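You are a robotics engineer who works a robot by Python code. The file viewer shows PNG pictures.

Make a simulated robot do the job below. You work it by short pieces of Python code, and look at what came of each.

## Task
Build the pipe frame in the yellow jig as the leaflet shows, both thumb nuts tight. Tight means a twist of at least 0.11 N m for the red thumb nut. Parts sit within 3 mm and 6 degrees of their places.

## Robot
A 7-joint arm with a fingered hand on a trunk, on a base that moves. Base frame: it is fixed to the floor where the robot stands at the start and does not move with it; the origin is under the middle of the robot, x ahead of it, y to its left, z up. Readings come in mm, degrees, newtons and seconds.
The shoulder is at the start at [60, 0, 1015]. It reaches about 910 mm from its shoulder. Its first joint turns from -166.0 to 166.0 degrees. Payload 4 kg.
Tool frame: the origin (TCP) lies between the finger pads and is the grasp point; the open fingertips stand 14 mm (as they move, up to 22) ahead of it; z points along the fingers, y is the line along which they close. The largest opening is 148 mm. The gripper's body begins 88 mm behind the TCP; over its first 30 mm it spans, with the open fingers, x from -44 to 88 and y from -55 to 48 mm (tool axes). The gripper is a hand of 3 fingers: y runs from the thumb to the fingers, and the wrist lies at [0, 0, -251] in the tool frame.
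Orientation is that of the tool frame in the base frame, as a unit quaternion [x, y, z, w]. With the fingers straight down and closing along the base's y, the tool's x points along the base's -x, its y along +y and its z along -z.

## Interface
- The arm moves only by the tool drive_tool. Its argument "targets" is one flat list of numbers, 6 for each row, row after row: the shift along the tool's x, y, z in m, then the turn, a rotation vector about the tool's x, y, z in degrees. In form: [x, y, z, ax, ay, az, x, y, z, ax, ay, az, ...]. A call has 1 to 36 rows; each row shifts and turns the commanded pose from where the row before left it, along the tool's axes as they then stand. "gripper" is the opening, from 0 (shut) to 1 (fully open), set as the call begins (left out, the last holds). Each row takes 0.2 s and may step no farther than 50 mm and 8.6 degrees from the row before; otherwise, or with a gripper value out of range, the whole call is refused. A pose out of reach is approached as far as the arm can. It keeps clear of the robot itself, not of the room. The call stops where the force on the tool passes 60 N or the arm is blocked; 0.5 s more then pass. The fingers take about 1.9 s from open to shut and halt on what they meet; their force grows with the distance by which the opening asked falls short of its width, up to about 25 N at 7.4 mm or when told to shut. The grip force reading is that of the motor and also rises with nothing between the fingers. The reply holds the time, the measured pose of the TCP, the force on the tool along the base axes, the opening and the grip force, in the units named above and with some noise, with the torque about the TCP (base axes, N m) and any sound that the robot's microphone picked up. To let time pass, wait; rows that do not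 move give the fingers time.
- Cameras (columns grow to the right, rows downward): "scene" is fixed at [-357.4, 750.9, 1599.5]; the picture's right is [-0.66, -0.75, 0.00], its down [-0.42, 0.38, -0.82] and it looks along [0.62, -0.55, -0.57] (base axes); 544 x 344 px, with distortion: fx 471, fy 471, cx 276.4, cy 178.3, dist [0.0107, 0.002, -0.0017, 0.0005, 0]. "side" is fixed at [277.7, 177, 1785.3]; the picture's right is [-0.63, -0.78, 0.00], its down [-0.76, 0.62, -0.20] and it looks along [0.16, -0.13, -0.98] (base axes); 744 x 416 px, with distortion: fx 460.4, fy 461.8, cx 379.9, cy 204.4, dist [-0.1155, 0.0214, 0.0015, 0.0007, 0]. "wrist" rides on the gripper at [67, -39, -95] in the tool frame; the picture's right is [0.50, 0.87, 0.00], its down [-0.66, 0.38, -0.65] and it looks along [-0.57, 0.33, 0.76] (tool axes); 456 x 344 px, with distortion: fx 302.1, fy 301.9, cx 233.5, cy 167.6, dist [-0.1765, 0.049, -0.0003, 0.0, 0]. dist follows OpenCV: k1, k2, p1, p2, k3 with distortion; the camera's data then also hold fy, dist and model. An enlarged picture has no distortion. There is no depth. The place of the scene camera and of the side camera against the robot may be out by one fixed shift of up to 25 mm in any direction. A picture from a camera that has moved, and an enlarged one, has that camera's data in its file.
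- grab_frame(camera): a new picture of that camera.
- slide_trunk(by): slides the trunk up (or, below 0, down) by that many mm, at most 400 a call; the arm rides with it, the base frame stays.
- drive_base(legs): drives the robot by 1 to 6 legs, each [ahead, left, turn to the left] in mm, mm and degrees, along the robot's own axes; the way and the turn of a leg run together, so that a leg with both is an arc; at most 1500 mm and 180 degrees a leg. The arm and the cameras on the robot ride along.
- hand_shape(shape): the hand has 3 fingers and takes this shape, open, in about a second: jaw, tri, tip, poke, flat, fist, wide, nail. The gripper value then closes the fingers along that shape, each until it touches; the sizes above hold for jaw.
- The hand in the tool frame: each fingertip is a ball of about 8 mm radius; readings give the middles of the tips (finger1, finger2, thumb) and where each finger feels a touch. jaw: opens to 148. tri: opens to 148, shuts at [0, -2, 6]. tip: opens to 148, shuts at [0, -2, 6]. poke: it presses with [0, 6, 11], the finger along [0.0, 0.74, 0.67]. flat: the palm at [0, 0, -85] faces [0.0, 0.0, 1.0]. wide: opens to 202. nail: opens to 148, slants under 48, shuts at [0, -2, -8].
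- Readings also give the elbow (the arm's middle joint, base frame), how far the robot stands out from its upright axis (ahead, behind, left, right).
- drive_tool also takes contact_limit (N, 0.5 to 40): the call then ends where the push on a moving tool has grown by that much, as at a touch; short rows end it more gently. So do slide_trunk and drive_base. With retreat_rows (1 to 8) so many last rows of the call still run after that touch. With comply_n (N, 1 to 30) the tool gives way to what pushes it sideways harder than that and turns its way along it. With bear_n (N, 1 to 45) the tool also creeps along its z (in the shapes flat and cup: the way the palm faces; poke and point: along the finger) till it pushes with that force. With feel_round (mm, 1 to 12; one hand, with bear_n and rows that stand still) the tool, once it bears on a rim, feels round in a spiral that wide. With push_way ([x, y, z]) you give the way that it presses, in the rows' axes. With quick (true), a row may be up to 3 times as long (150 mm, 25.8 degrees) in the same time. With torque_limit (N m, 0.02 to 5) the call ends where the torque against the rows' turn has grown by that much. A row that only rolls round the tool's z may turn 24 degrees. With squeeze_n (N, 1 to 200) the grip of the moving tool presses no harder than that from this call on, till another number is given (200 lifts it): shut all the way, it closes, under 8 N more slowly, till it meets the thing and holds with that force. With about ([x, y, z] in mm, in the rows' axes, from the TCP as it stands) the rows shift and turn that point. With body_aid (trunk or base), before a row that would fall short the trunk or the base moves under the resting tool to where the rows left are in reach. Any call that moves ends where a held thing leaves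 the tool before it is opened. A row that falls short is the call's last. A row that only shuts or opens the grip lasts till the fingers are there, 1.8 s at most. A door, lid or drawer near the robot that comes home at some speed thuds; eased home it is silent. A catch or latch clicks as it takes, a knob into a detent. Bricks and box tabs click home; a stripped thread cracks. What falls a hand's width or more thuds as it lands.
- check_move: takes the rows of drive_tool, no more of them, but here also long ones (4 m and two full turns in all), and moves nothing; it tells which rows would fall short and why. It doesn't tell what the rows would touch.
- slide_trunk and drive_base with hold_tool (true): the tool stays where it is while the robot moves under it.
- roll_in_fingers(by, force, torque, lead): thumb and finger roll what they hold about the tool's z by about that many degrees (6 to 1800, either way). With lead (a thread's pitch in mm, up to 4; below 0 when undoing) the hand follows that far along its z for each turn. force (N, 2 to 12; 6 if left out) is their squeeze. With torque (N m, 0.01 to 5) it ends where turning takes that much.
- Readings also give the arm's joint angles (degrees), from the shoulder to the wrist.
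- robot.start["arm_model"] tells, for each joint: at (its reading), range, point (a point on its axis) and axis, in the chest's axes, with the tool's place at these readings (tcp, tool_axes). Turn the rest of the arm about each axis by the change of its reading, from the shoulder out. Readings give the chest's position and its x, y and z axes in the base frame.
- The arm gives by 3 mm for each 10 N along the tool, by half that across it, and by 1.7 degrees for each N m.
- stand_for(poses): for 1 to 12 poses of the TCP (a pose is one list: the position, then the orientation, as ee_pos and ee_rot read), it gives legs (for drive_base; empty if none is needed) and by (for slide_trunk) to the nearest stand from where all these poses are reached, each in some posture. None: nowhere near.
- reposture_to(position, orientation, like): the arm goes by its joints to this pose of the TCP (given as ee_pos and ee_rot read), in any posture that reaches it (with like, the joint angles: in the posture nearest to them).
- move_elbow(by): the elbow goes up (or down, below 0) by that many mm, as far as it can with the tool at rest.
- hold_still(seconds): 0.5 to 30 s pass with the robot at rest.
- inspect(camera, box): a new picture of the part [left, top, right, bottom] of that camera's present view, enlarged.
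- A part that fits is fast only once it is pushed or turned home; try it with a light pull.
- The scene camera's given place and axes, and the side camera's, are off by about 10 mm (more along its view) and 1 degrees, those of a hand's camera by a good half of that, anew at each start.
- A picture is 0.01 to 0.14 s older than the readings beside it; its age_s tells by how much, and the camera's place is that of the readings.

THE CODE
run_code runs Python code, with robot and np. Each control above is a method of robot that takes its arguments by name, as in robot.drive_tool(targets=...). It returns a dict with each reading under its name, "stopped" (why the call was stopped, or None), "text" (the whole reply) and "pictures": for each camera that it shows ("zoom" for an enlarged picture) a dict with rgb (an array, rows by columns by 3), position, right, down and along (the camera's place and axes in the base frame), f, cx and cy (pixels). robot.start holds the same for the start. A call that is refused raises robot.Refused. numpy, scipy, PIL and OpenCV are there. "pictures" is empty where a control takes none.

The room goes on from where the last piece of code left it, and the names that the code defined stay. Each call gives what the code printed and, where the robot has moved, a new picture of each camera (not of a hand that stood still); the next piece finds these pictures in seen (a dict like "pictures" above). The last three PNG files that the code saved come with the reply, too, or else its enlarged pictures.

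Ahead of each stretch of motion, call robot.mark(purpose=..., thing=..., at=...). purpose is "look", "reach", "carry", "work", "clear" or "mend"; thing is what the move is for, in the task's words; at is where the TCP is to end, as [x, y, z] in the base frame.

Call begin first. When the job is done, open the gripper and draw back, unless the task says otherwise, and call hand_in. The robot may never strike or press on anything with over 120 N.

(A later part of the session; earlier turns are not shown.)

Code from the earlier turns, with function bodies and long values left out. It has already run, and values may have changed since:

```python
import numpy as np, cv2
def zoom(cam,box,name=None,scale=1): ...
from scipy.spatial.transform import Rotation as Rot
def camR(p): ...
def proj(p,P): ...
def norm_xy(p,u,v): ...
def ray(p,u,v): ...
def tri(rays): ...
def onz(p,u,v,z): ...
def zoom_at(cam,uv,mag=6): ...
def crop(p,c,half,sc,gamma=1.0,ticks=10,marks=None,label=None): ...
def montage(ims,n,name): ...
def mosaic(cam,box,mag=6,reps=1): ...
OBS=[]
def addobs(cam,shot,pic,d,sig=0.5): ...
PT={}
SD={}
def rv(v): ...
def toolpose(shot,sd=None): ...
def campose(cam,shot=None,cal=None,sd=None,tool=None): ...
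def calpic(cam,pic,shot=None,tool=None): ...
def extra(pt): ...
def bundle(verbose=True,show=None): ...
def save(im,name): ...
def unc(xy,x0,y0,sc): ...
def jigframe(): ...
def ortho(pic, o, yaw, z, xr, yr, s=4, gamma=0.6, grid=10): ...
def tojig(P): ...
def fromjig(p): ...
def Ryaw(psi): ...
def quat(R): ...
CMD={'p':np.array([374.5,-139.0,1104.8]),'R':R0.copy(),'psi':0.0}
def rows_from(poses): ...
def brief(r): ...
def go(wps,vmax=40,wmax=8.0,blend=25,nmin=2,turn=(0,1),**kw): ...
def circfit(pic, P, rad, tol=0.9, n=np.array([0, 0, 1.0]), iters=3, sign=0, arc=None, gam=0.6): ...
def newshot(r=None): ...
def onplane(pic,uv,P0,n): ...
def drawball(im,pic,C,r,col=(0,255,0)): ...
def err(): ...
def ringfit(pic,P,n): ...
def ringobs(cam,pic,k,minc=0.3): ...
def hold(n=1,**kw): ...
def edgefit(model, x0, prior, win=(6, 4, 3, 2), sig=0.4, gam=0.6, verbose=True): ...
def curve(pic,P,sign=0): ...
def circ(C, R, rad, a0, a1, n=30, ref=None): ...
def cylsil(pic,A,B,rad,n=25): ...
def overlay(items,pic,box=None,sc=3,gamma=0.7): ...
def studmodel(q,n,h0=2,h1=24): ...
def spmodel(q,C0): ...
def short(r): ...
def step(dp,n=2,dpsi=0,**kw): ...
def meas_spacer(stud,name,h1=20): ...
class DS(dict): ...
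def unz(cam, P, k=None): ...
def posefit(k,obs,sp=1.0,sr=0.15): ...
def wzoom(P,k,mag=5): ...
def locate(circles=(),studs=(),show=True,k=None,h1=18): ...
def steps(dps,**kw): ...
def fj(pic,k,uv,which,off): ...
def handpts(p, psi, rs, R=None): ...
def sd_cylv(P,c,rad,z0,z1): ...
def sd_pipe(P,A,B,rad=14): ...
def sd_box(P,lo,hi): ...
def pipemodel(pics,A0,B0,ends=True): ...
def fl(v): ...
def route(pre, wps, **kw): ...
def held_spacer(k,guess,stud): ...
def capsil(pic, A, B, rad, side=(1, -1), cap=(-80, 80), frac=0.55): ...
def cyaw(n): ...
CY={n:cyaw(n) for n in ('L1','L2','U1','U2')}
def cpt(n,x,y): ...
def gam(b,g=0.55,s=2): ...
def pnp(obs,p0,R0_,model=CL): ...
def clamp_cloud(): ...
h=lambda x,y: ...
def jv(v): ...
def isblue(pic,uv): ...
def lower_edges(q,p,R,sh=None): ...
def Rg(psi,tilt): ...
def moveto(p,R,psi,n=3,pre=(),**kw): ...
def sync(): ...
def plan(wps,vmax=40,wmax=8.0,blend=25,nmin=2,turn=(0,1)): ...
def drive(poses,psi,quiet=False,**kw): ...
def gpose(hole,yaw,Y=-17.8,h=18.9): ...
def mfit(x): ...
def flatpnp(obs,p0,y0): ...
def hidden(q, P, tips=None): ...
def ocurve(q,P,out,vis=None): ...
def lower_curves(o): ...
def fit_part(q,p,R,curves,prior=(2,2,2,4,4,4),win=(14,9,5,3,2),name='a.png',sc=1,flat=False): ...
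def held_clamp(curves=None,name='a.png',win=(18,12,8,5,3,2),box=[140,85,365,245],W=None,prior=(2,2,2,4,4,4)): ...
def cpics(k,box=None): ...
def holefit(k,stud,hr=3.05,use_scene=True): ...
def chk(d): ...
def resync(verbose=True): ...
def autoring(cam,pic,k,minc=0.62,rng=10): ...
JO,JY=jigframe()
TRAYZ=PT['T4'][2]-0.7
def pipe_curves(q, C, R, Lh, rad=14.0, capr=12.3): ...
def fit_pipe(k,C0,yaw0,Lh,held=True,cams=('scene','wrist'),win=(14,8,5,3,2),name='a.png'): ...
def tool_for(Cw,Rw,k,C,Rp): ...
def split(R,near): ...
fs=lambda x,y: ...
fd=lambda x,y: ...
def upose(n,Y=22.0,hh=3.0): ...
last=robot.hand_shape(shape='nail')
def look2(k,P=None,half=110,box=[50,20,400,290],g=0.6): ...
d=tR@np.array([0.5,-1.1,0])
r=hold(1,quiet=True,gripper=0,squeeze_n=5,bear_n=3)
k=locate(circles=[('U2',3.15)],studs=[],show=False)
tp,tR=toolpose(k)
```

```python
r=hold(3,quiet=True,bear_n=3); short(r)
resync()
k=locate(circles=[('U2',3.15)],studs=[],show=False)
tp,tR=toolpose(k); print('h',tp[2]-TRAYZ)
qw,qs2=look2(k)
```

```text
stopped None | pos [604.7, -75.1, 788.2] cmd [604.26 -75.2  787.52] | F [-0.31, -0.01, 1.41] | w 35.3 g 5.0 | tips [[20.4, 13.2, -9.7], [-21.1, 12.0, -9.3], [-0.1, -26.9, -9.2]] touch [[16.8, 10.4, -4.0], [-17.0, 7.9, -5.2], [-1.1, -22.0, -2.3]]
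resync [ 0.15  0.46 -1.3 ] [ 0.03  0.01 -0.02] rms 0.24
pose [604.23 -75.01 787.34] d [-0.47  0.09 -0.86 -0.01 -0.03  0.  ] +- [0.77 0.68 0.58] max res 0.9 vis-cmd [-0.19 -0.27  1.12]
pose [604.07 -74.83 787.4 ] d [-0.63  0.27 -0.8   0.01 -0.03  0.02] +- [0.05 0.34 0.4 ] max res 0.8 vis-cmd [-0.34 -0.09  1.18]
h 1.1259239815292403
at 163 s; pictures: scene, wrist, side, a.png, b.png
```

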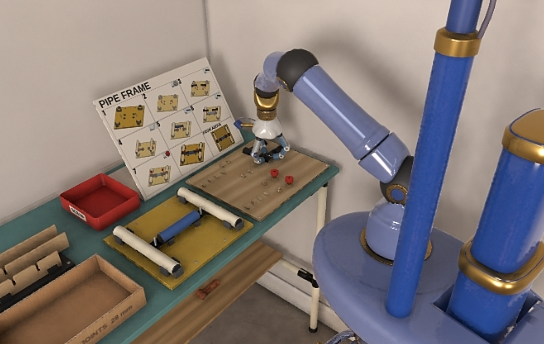

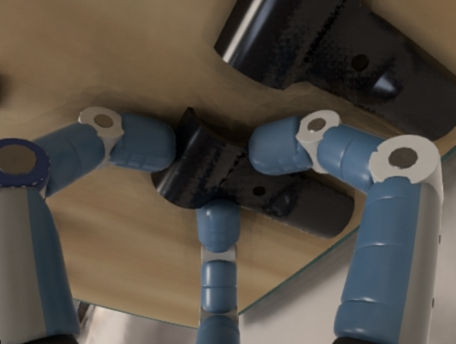

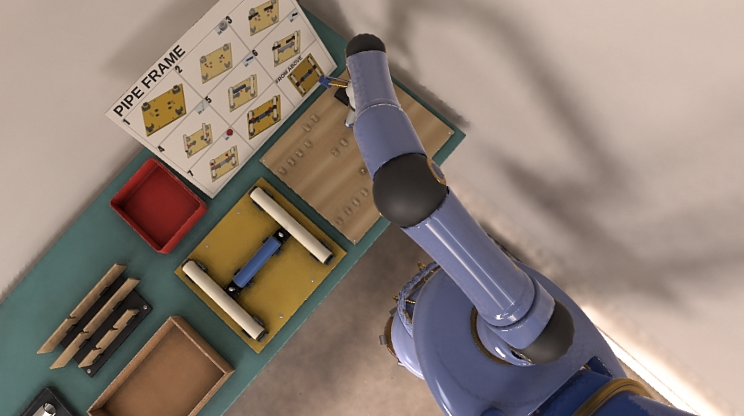

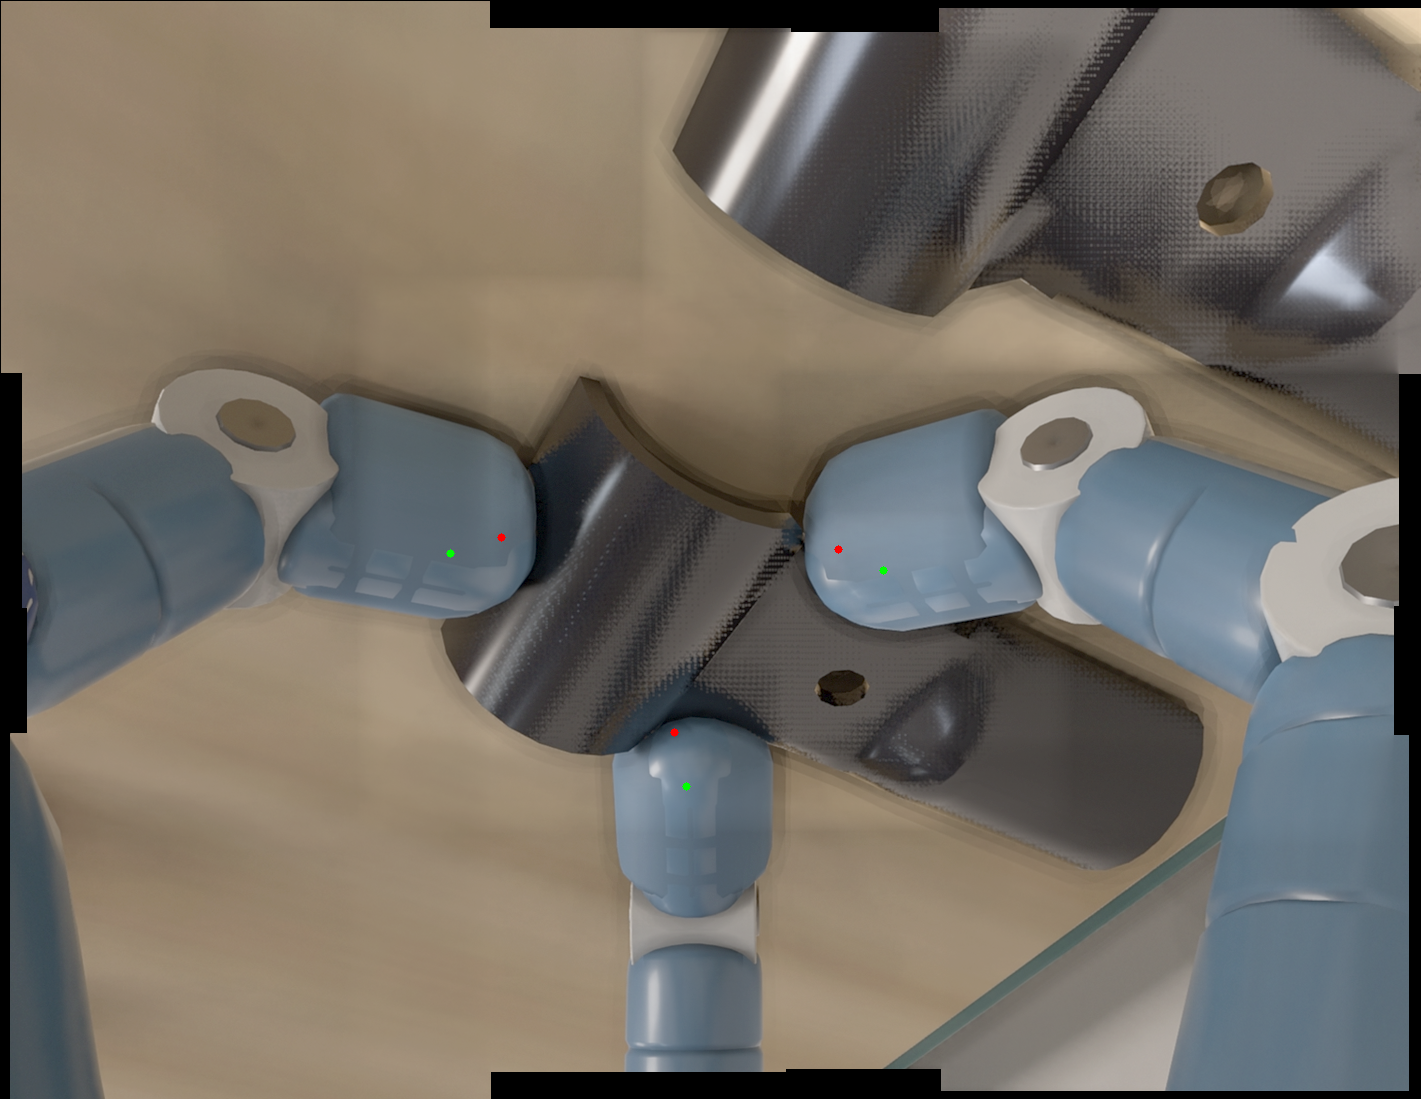

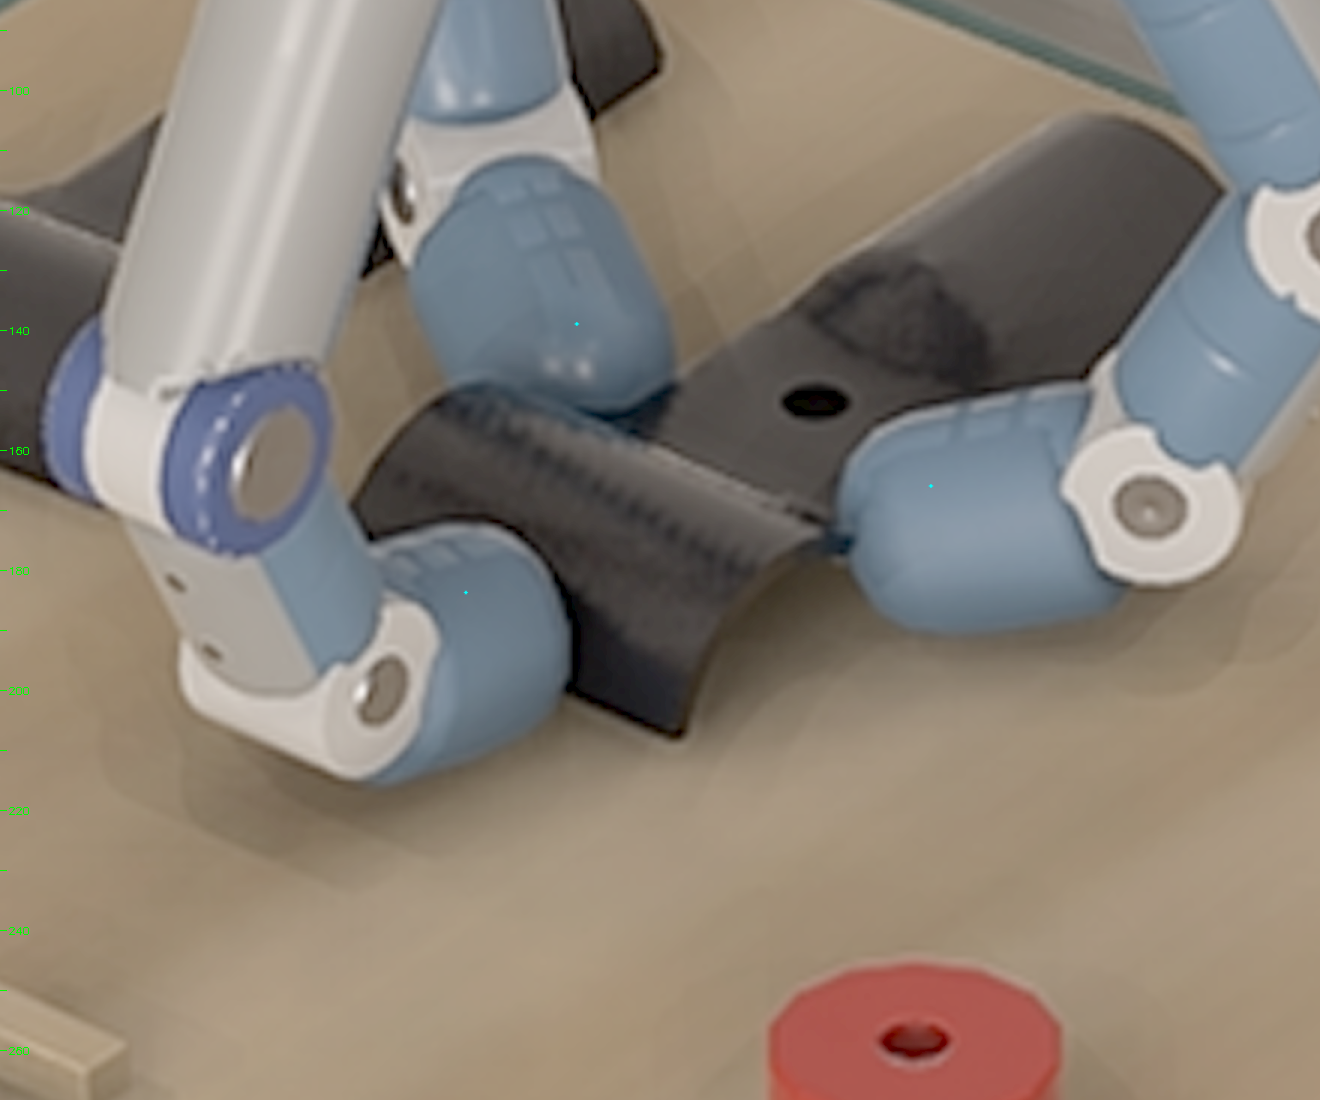

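```python
robot.mark(purpose="carry",thing="first upper clamp half",at=list(fromjig([0,75.9+21,22.5])))
r=steps([[0,0,1.5],[0,0,2.5],[0,0,4],[0,0,5]])
k=locate(circles=[('U2',3.15)],studs=[],show=False)
tp,tR=toolpose(k); print('h',tp[2]-TRAYZ)
qw,qs2=look2(k)
```

```text
stopped None | pos [604.5, -75.5, 799.4] cmd [604.41 -74.74 799.22] | F [-0.3, -0.9, -1.2] | w 34.3 g 5.2 | tips [[21.4, 12.0, -8.9], [-20.5, 12.1, -9.1], [0.2, -26.6, -7.8]] touch [[18.2, 8.9, -5.3], [-17.8, 8.9, -4.8], [-0.1, -20.9, -4.4]]
pose [604.29 -75.26 798.76] d [-0.21  0.24 -0.64 -0.02 -0.02 -0.  ] +- [0.76 0.68 0.56] max res 0.6 vis-cmd [-0.12 -0.52 -0.46]
pose [603.89 -75.17 798.97] d [-0.61  0.33 -0.43 -0.06  0.   -0.03] +- [0.06 0.32 0.4 ] max res 0.6 vis-cmd [-0.52 -0.43 -0.25]
h 12.696051925475103
at 165 s; pictures: scene, wrist, side, a.png, b.png
```

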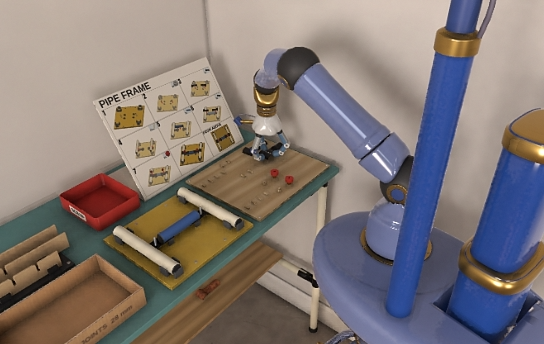

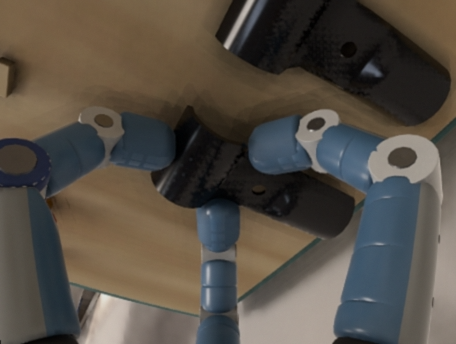

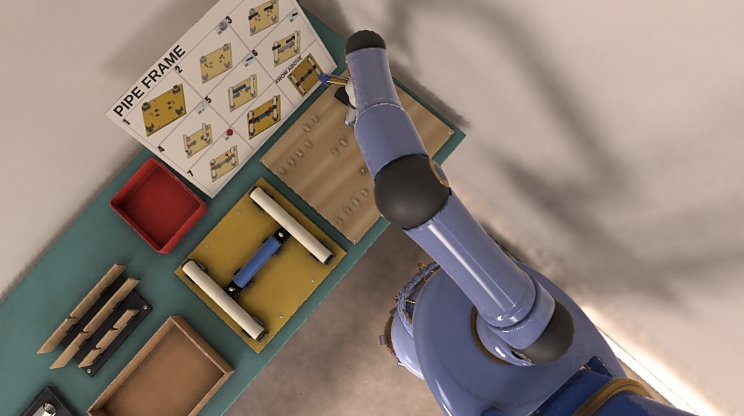

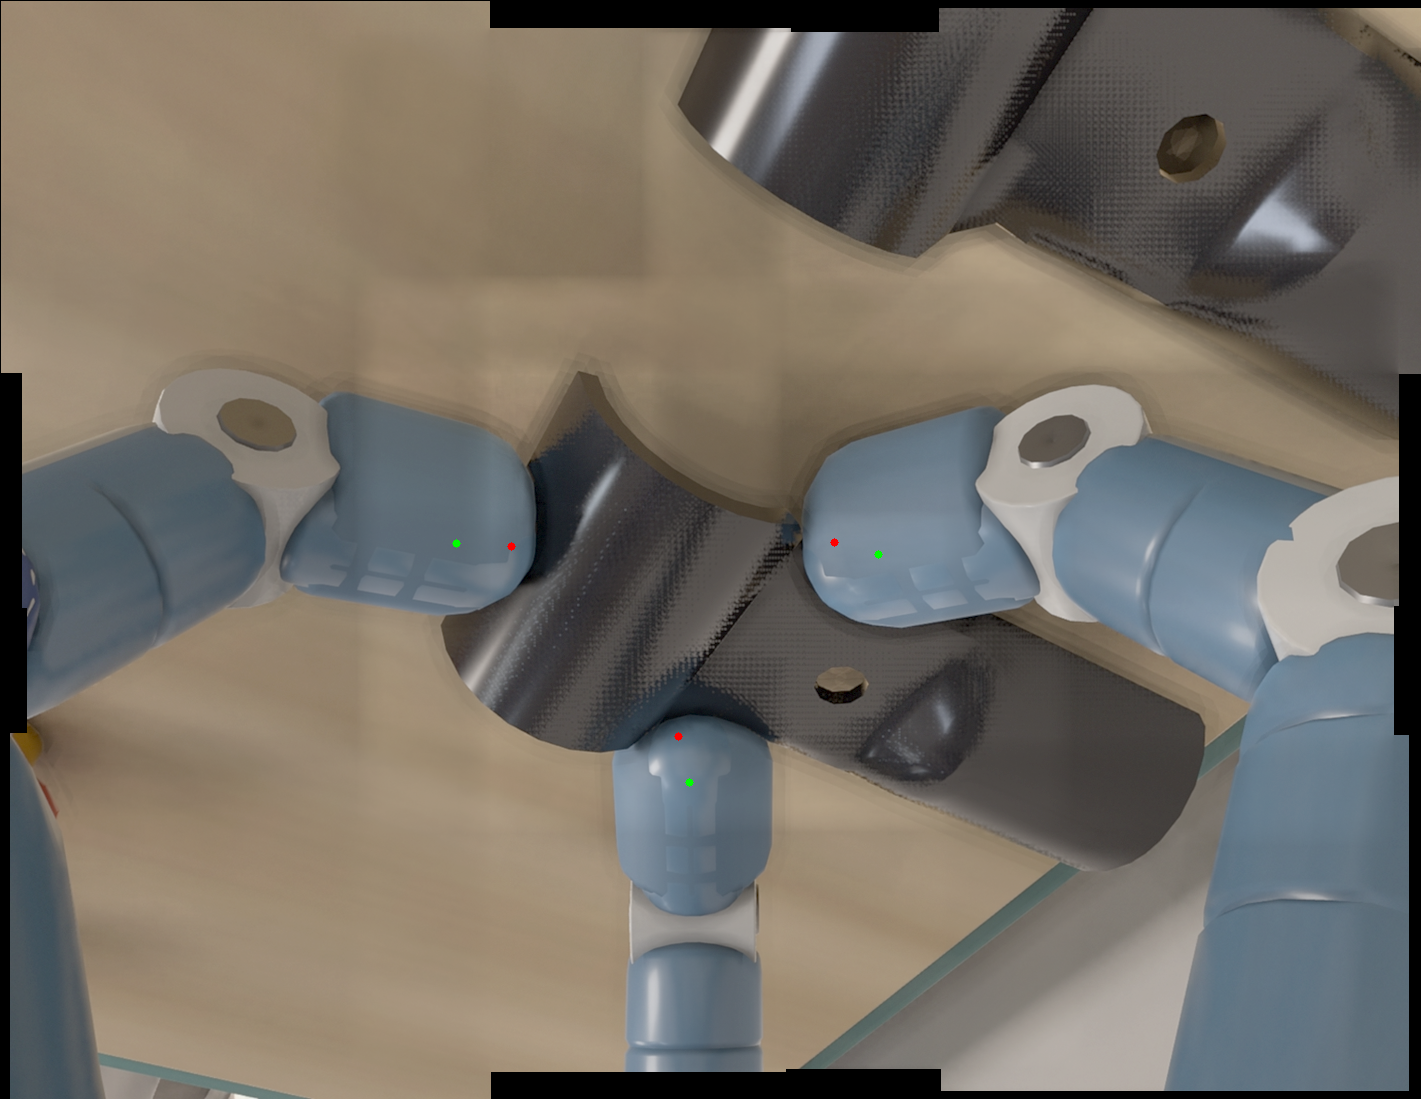

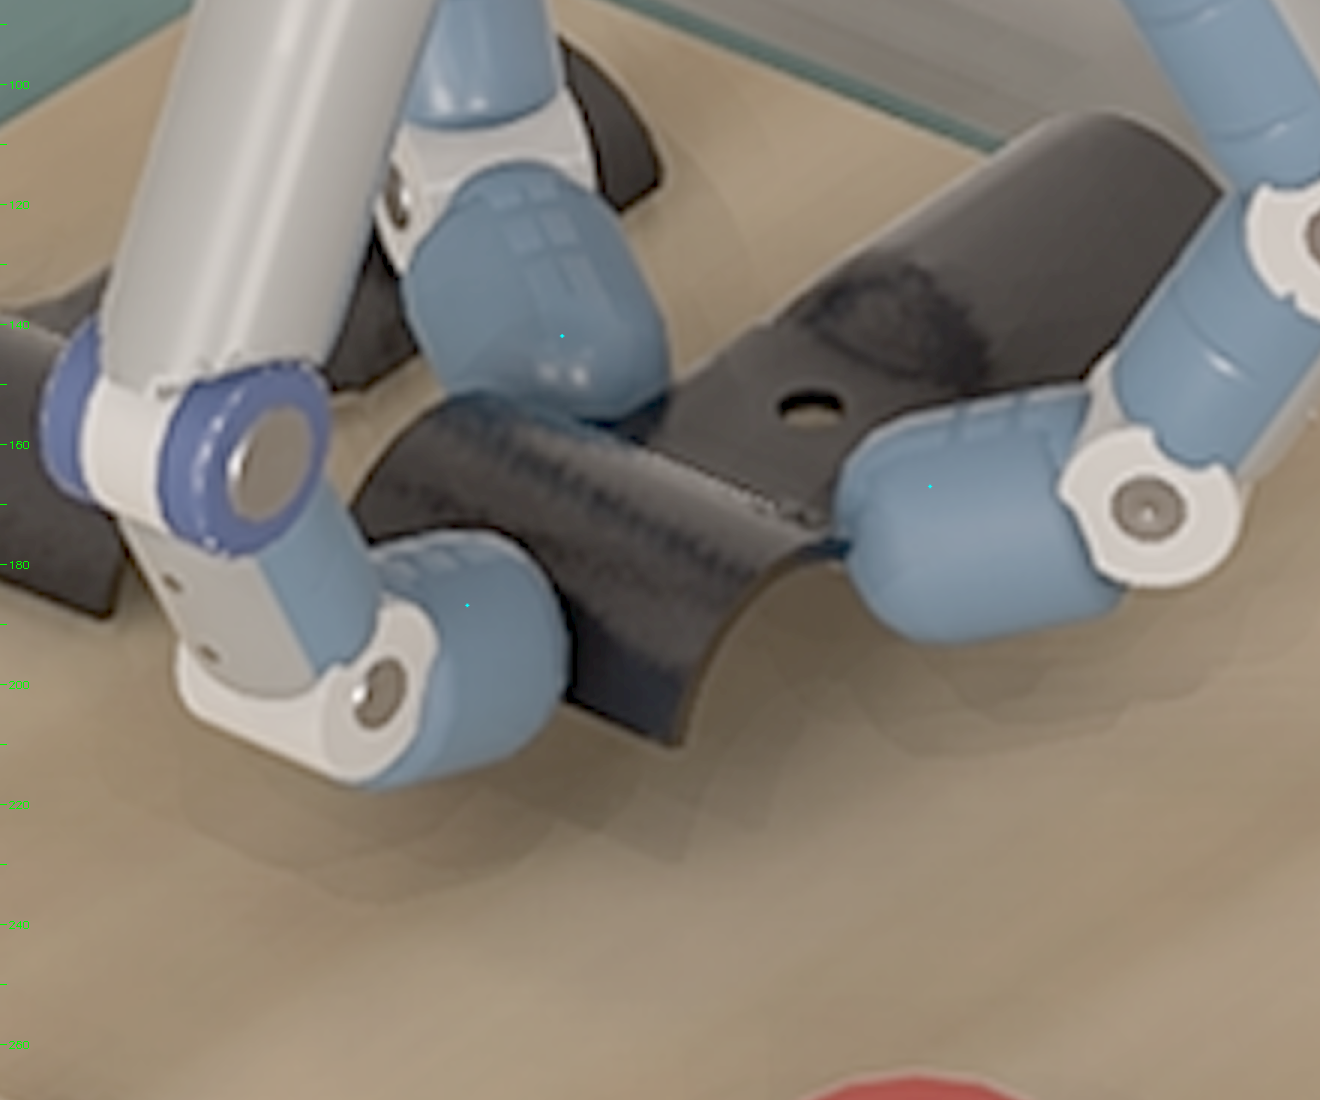

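```python
def uclamp_curves(q,p,R,Ro=16.4,zc=-10.0):
    # upper clamp: origin at the hole's top, z up, +Y to the saddle
    o=R.T@(q['position']-p); C={}
    a=np.radians(np.linspace(0,345,24)); C['hole']=np.c_[3.1*np.cos(a),3.1*np.sin(a),0*a]
    t=np.radians(np.linspace(-32,68,22)); sx=-np.sign(o[0])
    arc=np.c_[0*t+sx*19.9,28.8+Ro*np.sin(t),zc+Ro*np.cos(t)]; nn=np.c_[0*t,np.sin(t),np.cos(t)]; C['sadfar']=arc[((o-arc)*nn).sum(1)>8]
    if (o[1]-44.5)*0.95+(o[2]+4.6)*0.3>0: C['lip']=np.c_[np.linspace(-18,18,20),np.full(20,44.4),np.full(20,-4.55)]
    t=np.radians(np.linspace(-66,66,26)); arc=np.c_[Ro*np.sin(t),0*t-46.4,zc+Ro*np.cos(t)]; nn=np.c_[np.sin(t),0*t,np.cos(t)]
    if o[1]>-46.4: C['slvend']=arc[((o-arc)*nn).sum(1)>8]
    C['rim']=np.c_[np.full(22,-sx*15.45),np.linspace(-44,-3,22),np.full(22,-4.55)]
    v=np.array([o[0],o[2]-zc]); D=np.linalg.norm(v); an=np.arctan2(v[0],v[1])+sx*np.arccos(Ro/D)
    if abs(an)<np.radians(68): C['sil']=np.c_[np.full(16,Ro*np.sin(an)),np.linspace(-44,-18,16),np.full(16,zc+Ro*np.cos(an))]
    return {n:p+c@R.T for n,c in C.items() if len(c)>2}
def notblue(q,uv,rad=7):
    im=q['rgb'].astype(int); m=((im[...,2]-im[...,0]>18)&(im[...,2]>55))|(im.sum(2)==0)
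    m=cv2.morphologyEx(m.astype(np.uint8),cv2.MORPH_OPEN,np.ones((5,5),np.uint8)); m=cv2.dilate(m,np.ones((2*rad+1,2*rad+1),np.uint8))
    H_,W_=m.shape; ok=(uv[:,0]>15)&(uv[:,0]<W_-15)&(uv[:,1]>15)&(uv[:,1]<H_-15); ok[ok]&=m[uv[ok,1].astype(int),uv[ok,0].astype(int)]==0; return ok
def fit_uclamp(pics,p0,R0c,win=(12,8,5,3,2),prior=[2,2,2,3,3,3],name='a.png',skip=()):
    pose=lambda x:(p0+x[:3],rv(x[3:6])@R0c)
    base=[]
    for q in pics:
        for n,P in uclamp_curves(q,p0,R0c).items():
            if (q.get('cam'),n) in skip: continue
            v=notblue(q,proj(q,P),7 if q['f']<2000 else 2)
            if v.sum()>2: base.append((q,(P-p0)@R0c,v))
    def m(x):
        p,R=pose(x); out=[]
        for q,L,v in base: c=curve(q,p+L@R.T); out.append((q,c[1][v],c[2][v],0))
        return out
    x=edgefit(m,np.zeros(6),prior,win=win,gam=0.5); p,R=pose(x); ims=[]
    for q in pics:
        uv=np.vstack([it[1] for it in m(x) if it[0] is q]); c=(uv.min(0)+uv.max(0))/2; hf=int((uv.max(0)-uv.min(0)).max()/2+30)
        ims.append(crop(q,c,hf,max(1,int(490/hf)),0.55,marks=uv,ticks=0)[:990,:990])
    if name: montage(ims,2,name)
    return p,R
qw['cam']='wrist'; qs2['cam']='scene'
p,Rc=fit_uclamp([qw,qs2],tp+tR@np.array([0.3,21,-5.2]),rv([0,0,CY['U1']])@rv([-1.5,0,0]))
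HU={'p':tR.T@(p-tp),'R':tR.T@Rc}; print(HU['p'],np.degrees(Rot.from_matrix(rv([0,0,-JY])@Rc).as_rotvec()))
```

```text
fit [ 0.38 -0.25  0.57 -0.45  0.96  0.11] +- [0.03 0.03 0.03 0.05 0.11 0.05] med 0.252515131925092
[ 0.63 21.31 -5.77] [-1.78  1.02  0.19]
at 165 s; pictures: a.png
```

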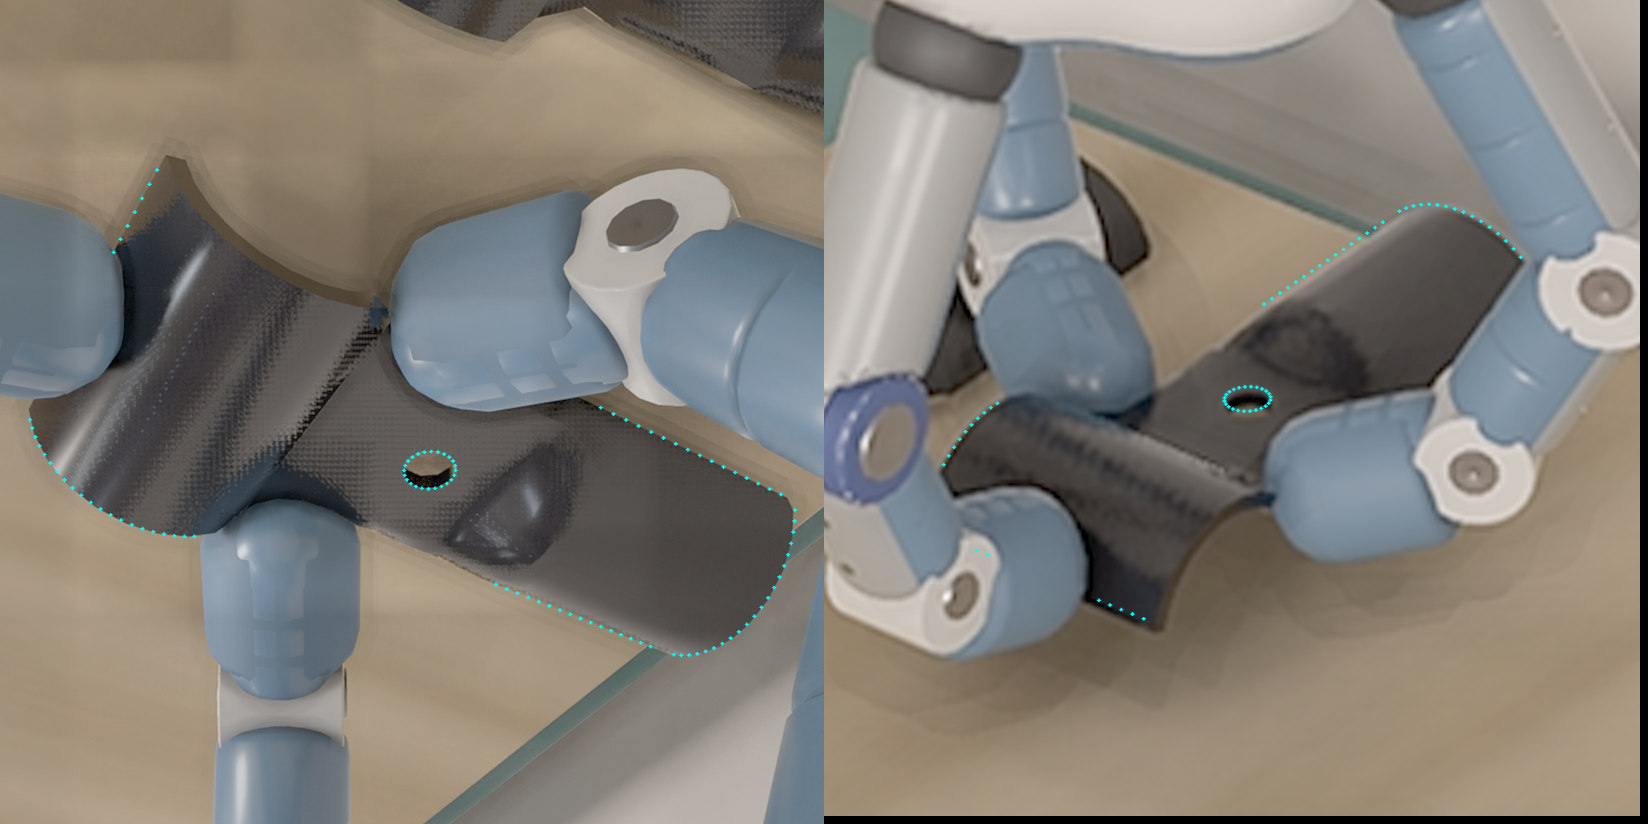

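```python
HU['p']=np.array([0.45,21.45,-5.45]); HU['R']=tR.T@rv([0,0,JY])@rv([-1.8,0.4,0.19])
Rw=rv([0,0,JY])@HU['R'].T; psi,tl=split(Rw,-170); Hw=PT['sLt']+[0,0,9]; T=Hw-Rw@HU['p']; print(T,psi,tl)
p0=CMD['p'].copy()
r=route([[0,0,6]],[np.r_[p0[:2],850],np.r_[T[:2],850],(T,psi,tl)],vmax=32,blend=24)
k=locate(circles=[(n,3.95) for n in ('J1','J2','J3','J4')],studs=['sRt'])
tp,tR=toolpose(k)
qw,qs2=look2(k,P=PT['sLt']); qw['cam']='wrist'; qs2['cam']='scene'
p,Rc=fit_uclamp([qw,qs2],tp+tR@HU['p'],tR@HU['R'],name='c.png',win=(8,5,3,2))
print('in tool',tR.T@(p-tp),'rot',np.degrees(Rot.from_matrix(rv([0,0,-JY])@Rc).as_rotvec()),'hole jig',tojig(p))
```

```text
[465.04 420.67 824.76] -170.12459829713336 [ 1.63  0.37 -0.01]
21 rows
stopped None | pos [463.7, 421.2, 825.3] cmd [465.04 420.67 824.76] | F [0.5, -0.1, -1.0] | w 33.9 g 4.0 | tips [[21.4, 12.0, -8.9], [-20.2, 11.0, -9.3], [0.2, -26.6, -7.8]] touch [[17.9, 8.9, -4.0], [-19.1, 7.1, -4.5], [-2.1, -21.6, -3.0]]
joints [-64.9, 54.4, -35.3, 70.4, 32.9, 63.7, 107.5]
pose [464.45 421.24 826.35] d [ 0.75  0.04  1.05 -0.07  0.07  0.04] +- [0.88 0.5  0.7 ] max res 1.6 vis-cmd [-0.59  0.57  1.59]
pose [465.05 421.33 826.29] d [ 1.35  0.13  0.99  0.01 -0.14 -0.1 ] +- [0.33 0.35 0.35] max res 2.4 vis-cmd [0.   0.66 1.52]
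fit [-0.44  0.54 -0.14 -0.23 -1.01  1.19] +- [0.04 0.02 0.03 0.06 0.15 0.06] med 0.1283106545395438
in tool [ 0.11 20.85 -5.3 ] rot [-0.46 -1.09  0.85] hole jig [-0.36 77.19 42.39]
at 169 s; pictures: scene, wrist, side, a.png, b.png, c.png
```

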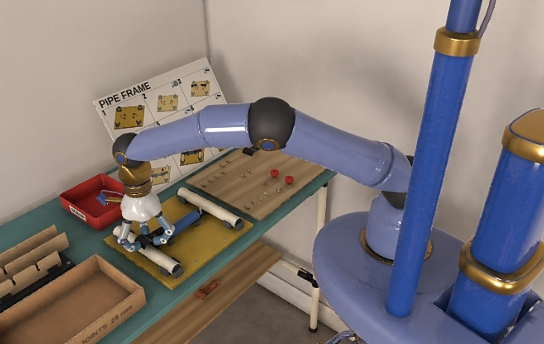

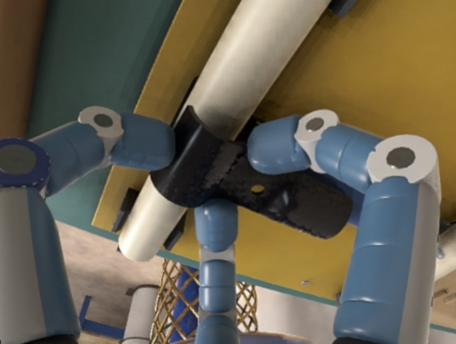

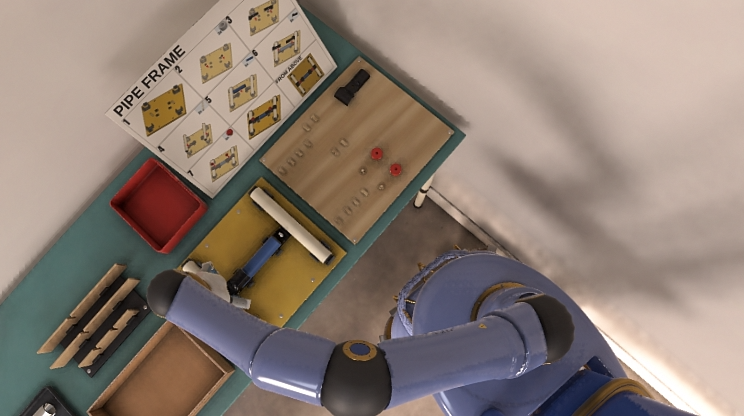

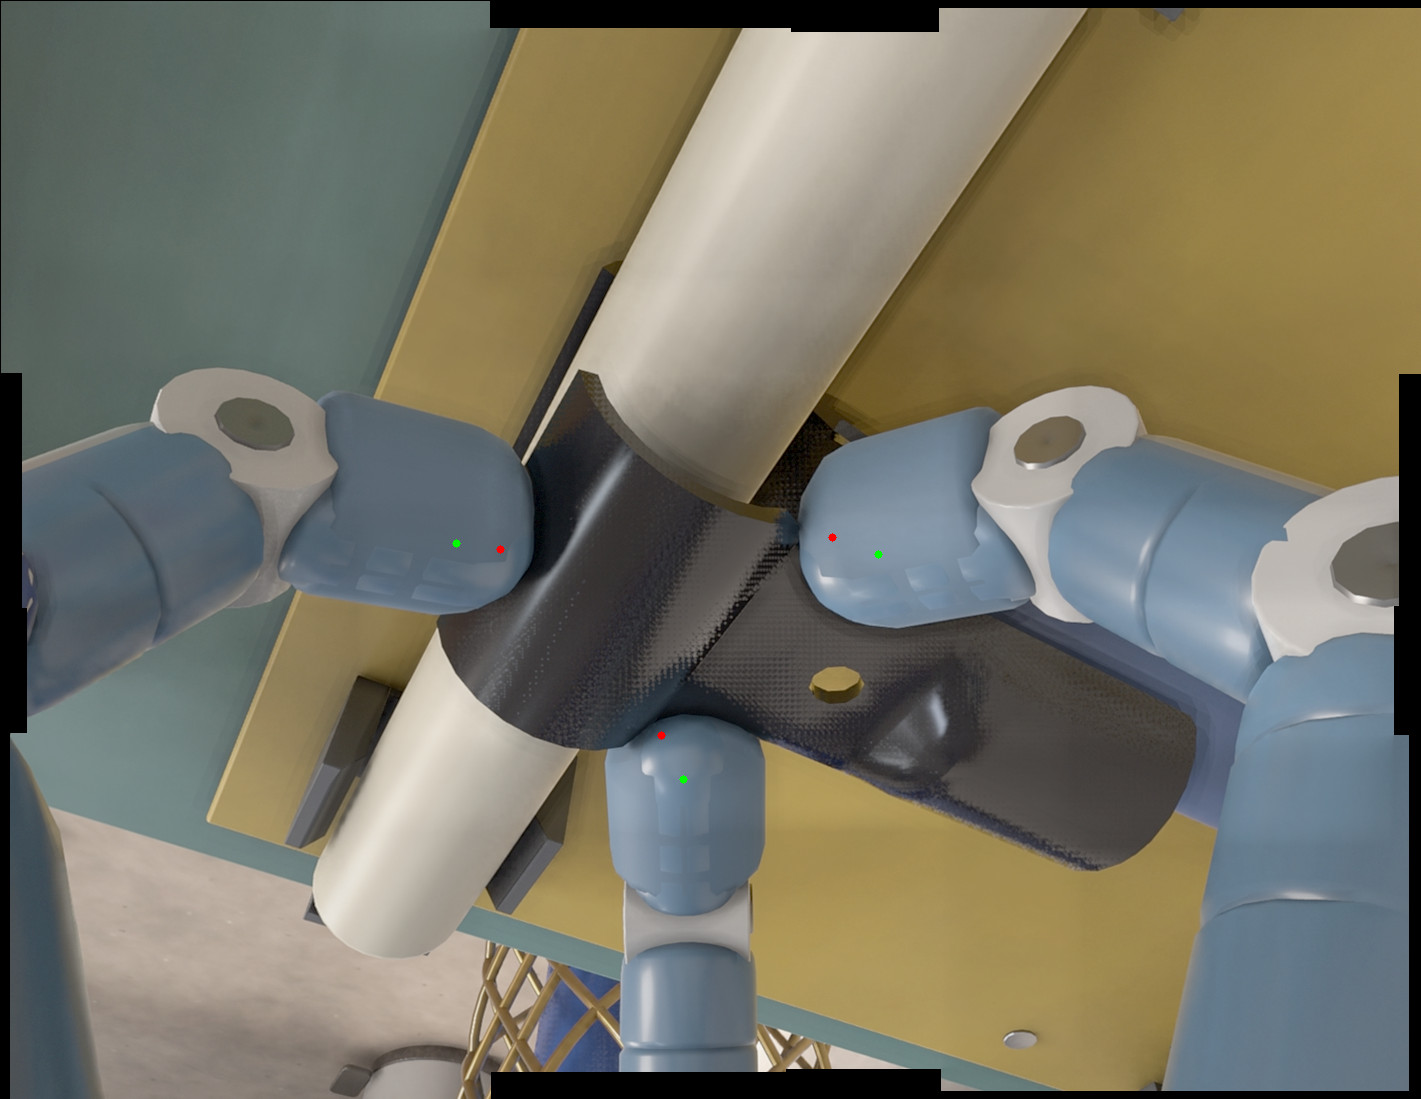

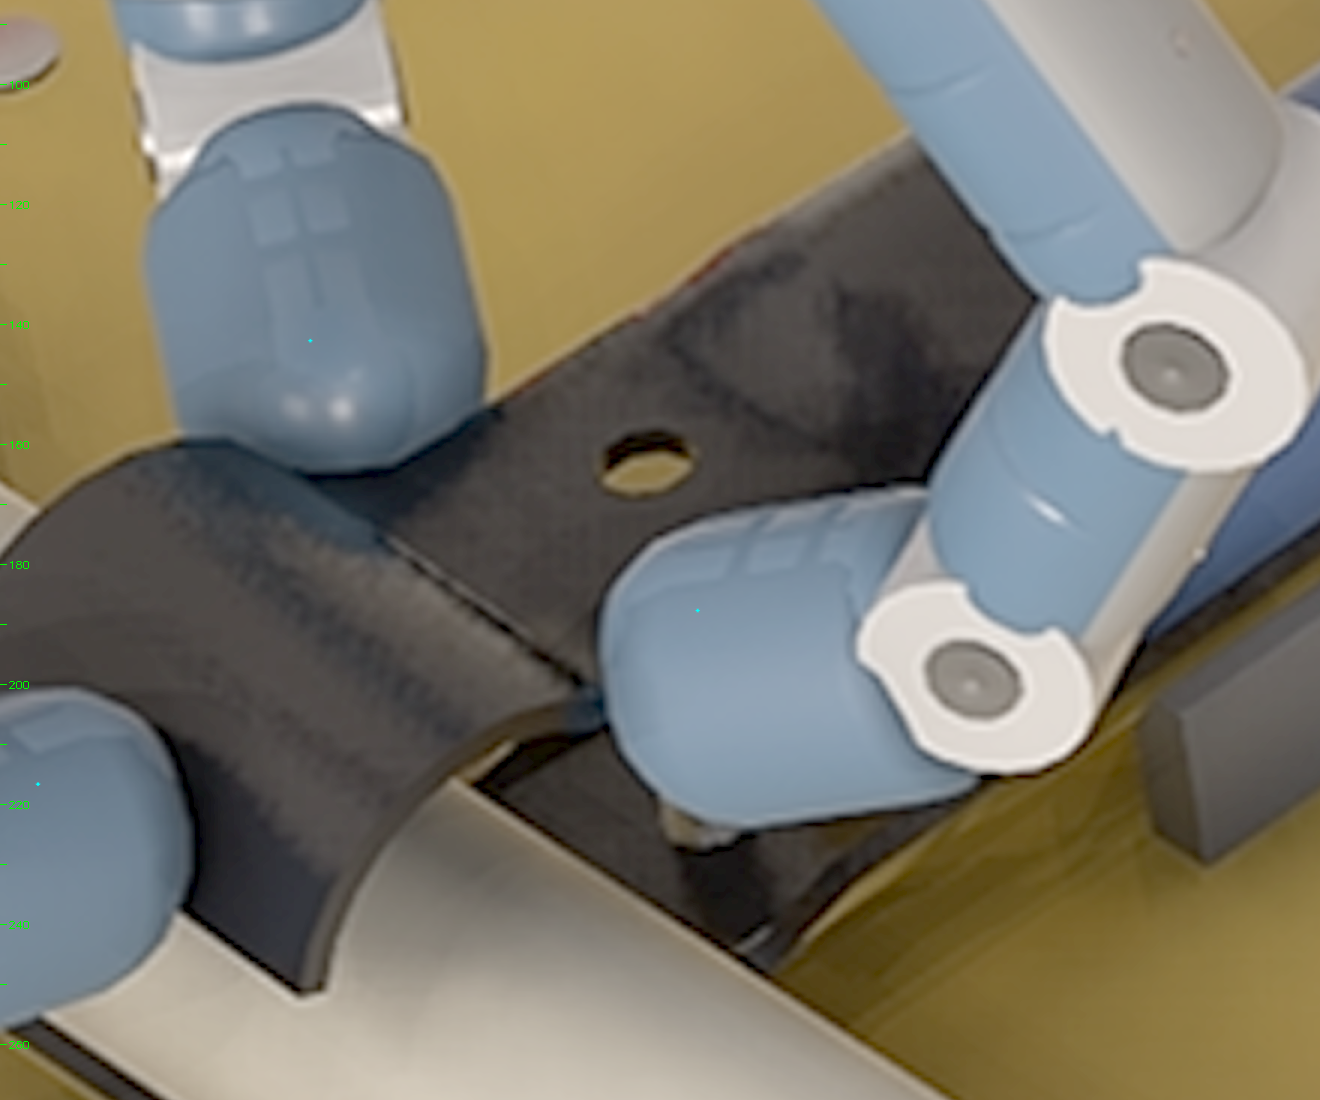

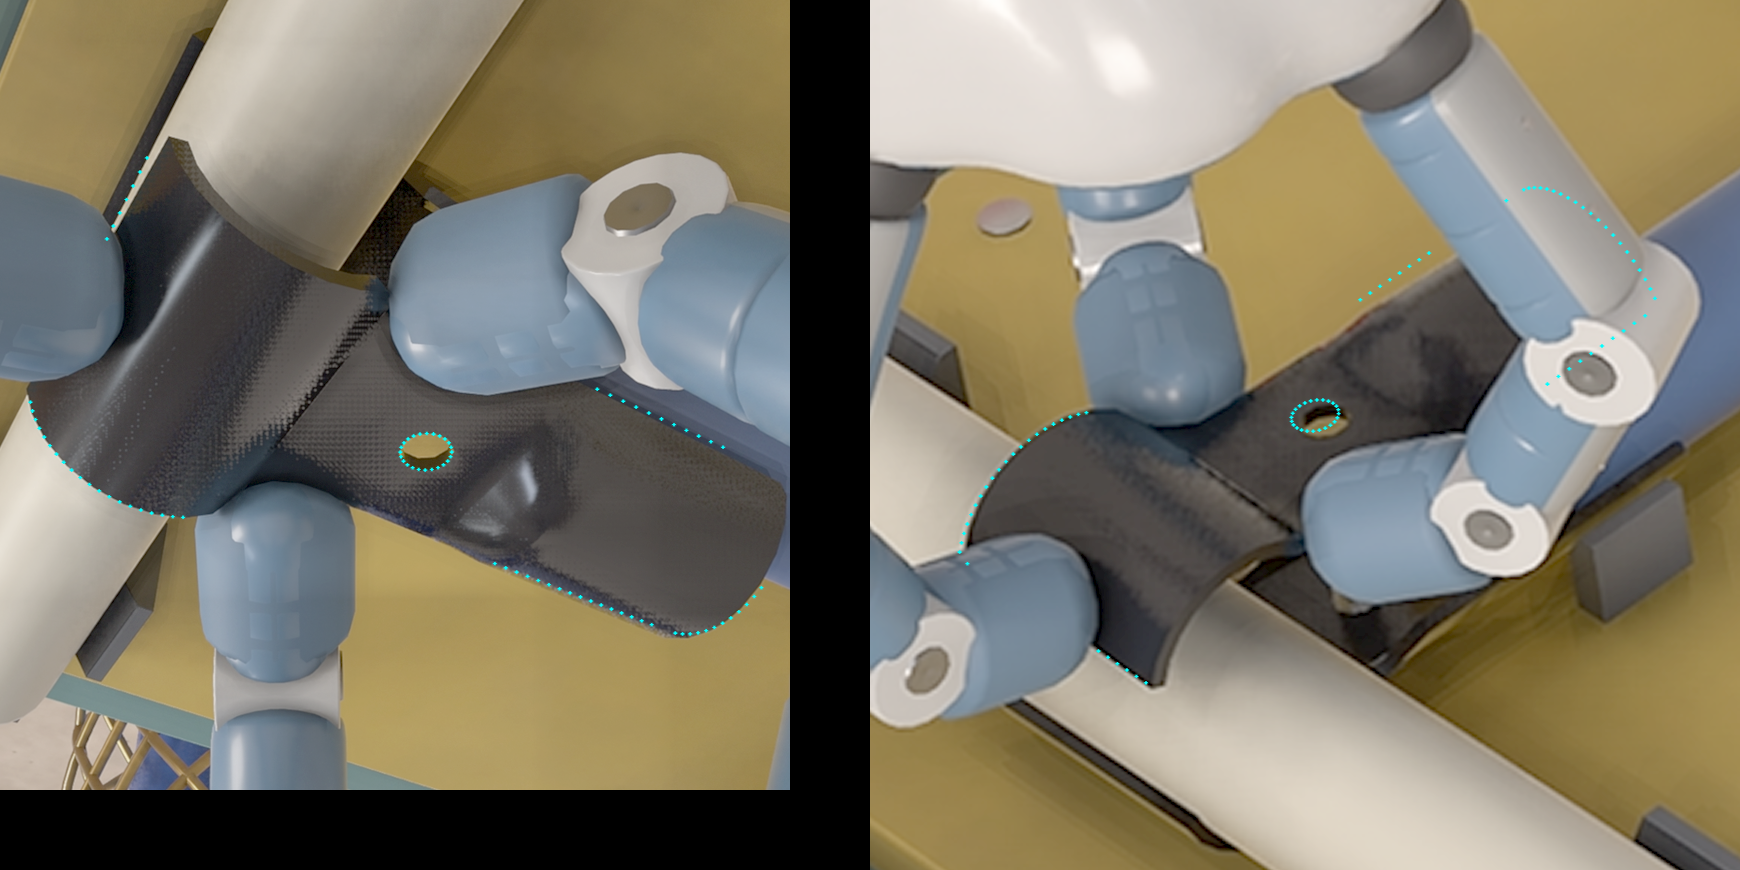

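```python
print([(o[0],o[2]) for o in OBS if o[1]==k])
OBS[:]=[o for o in OBS if not(o[1]==k and (o[2] in('sRt','sLt') or o[2] in ('J1','J2','J3','J4')))]
SD[k]=np.zeros(6)
k=locate(circles=[(n,3.95) for n in ('J1','J2','J3','J4')],studs=[],k=k)
tp,tR=toolpose(k); qw=calpic('wrist',qw,k)
def pick(q,P,x,y,half=110,sc=6,off=110):
    c=np.round(proj(q,P)[0]).astype(int); return (c[0]-half+(x-(sc-1)/2)/sc,c[1]-half+(y+off-(sc-1)/2)/sc)
P,e=tri([ray(qs2,*pick(qs2,PT['sLt'],646,463)),ray(qw,837,685)]); print(tojig(P),e,'in tool',tR.T@(P-tp))
P2_,e=tri([ray(qs2,*pick(qs2,PT['sLt'],302,996)),ray(qw,438,625)]); print('lip near',tojig(P2_),e)
p,Rc=fit_uclamp([qw,qs2],P,tR@HU['R'],name='c.png',win=(5,3,2),skip=(('scene','slvend'),('scene','rim')),prior=[.7,.7,.7,2,2,2])
print('in tool',tR.T@(p-tp),'rot',np.degrees(Rot.from_matrix(rv([0,0,-JY])@Rc).as_rotvec()),'hole jig',tojig(p))
```

```text
[('scene', '@r0'), ('scene', '@r5'), ('wrist', 'J3'), ('wrist', 'sRt')]
pose [464.45 421.25 826.34] d [ 0.75  0.05  1.04 -0.06  0.07  0.04] +- [0.88 0.5  0.7 ] max res 1.6 vis-cmd [-0.59  0.57  1.58]
pose [464.96 421.39 825.92] d [1.26 0.19 0.62 0.06 0.06 0.02] +- [0.32 0.34 0.4 ] max res 2.0 vis-cmd [-0.08  0.72  1.16]
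[-1.13 76.41 41.06] [0.09445230213398013, 0.09445230213401265] in tool [-0.64 21.72 -4.4 ]
lip near [-20.27 121.4   36.9 ] [0.1698333456095154, 0.16983334560975244]
fit [ 0.03  0.47  0.27  1.33 -0.71 -0.49] +- [0.03 0.02 0.03 0.06 0.15 0.07] med 0.3491651810593247
in tool [-0.53 21.26 -4.66] rot [ 1.21 -0.88 -0.71] hole jig [-1.01 76.86 41.34]
at 169 s; pictures: loc.png, c.png
```

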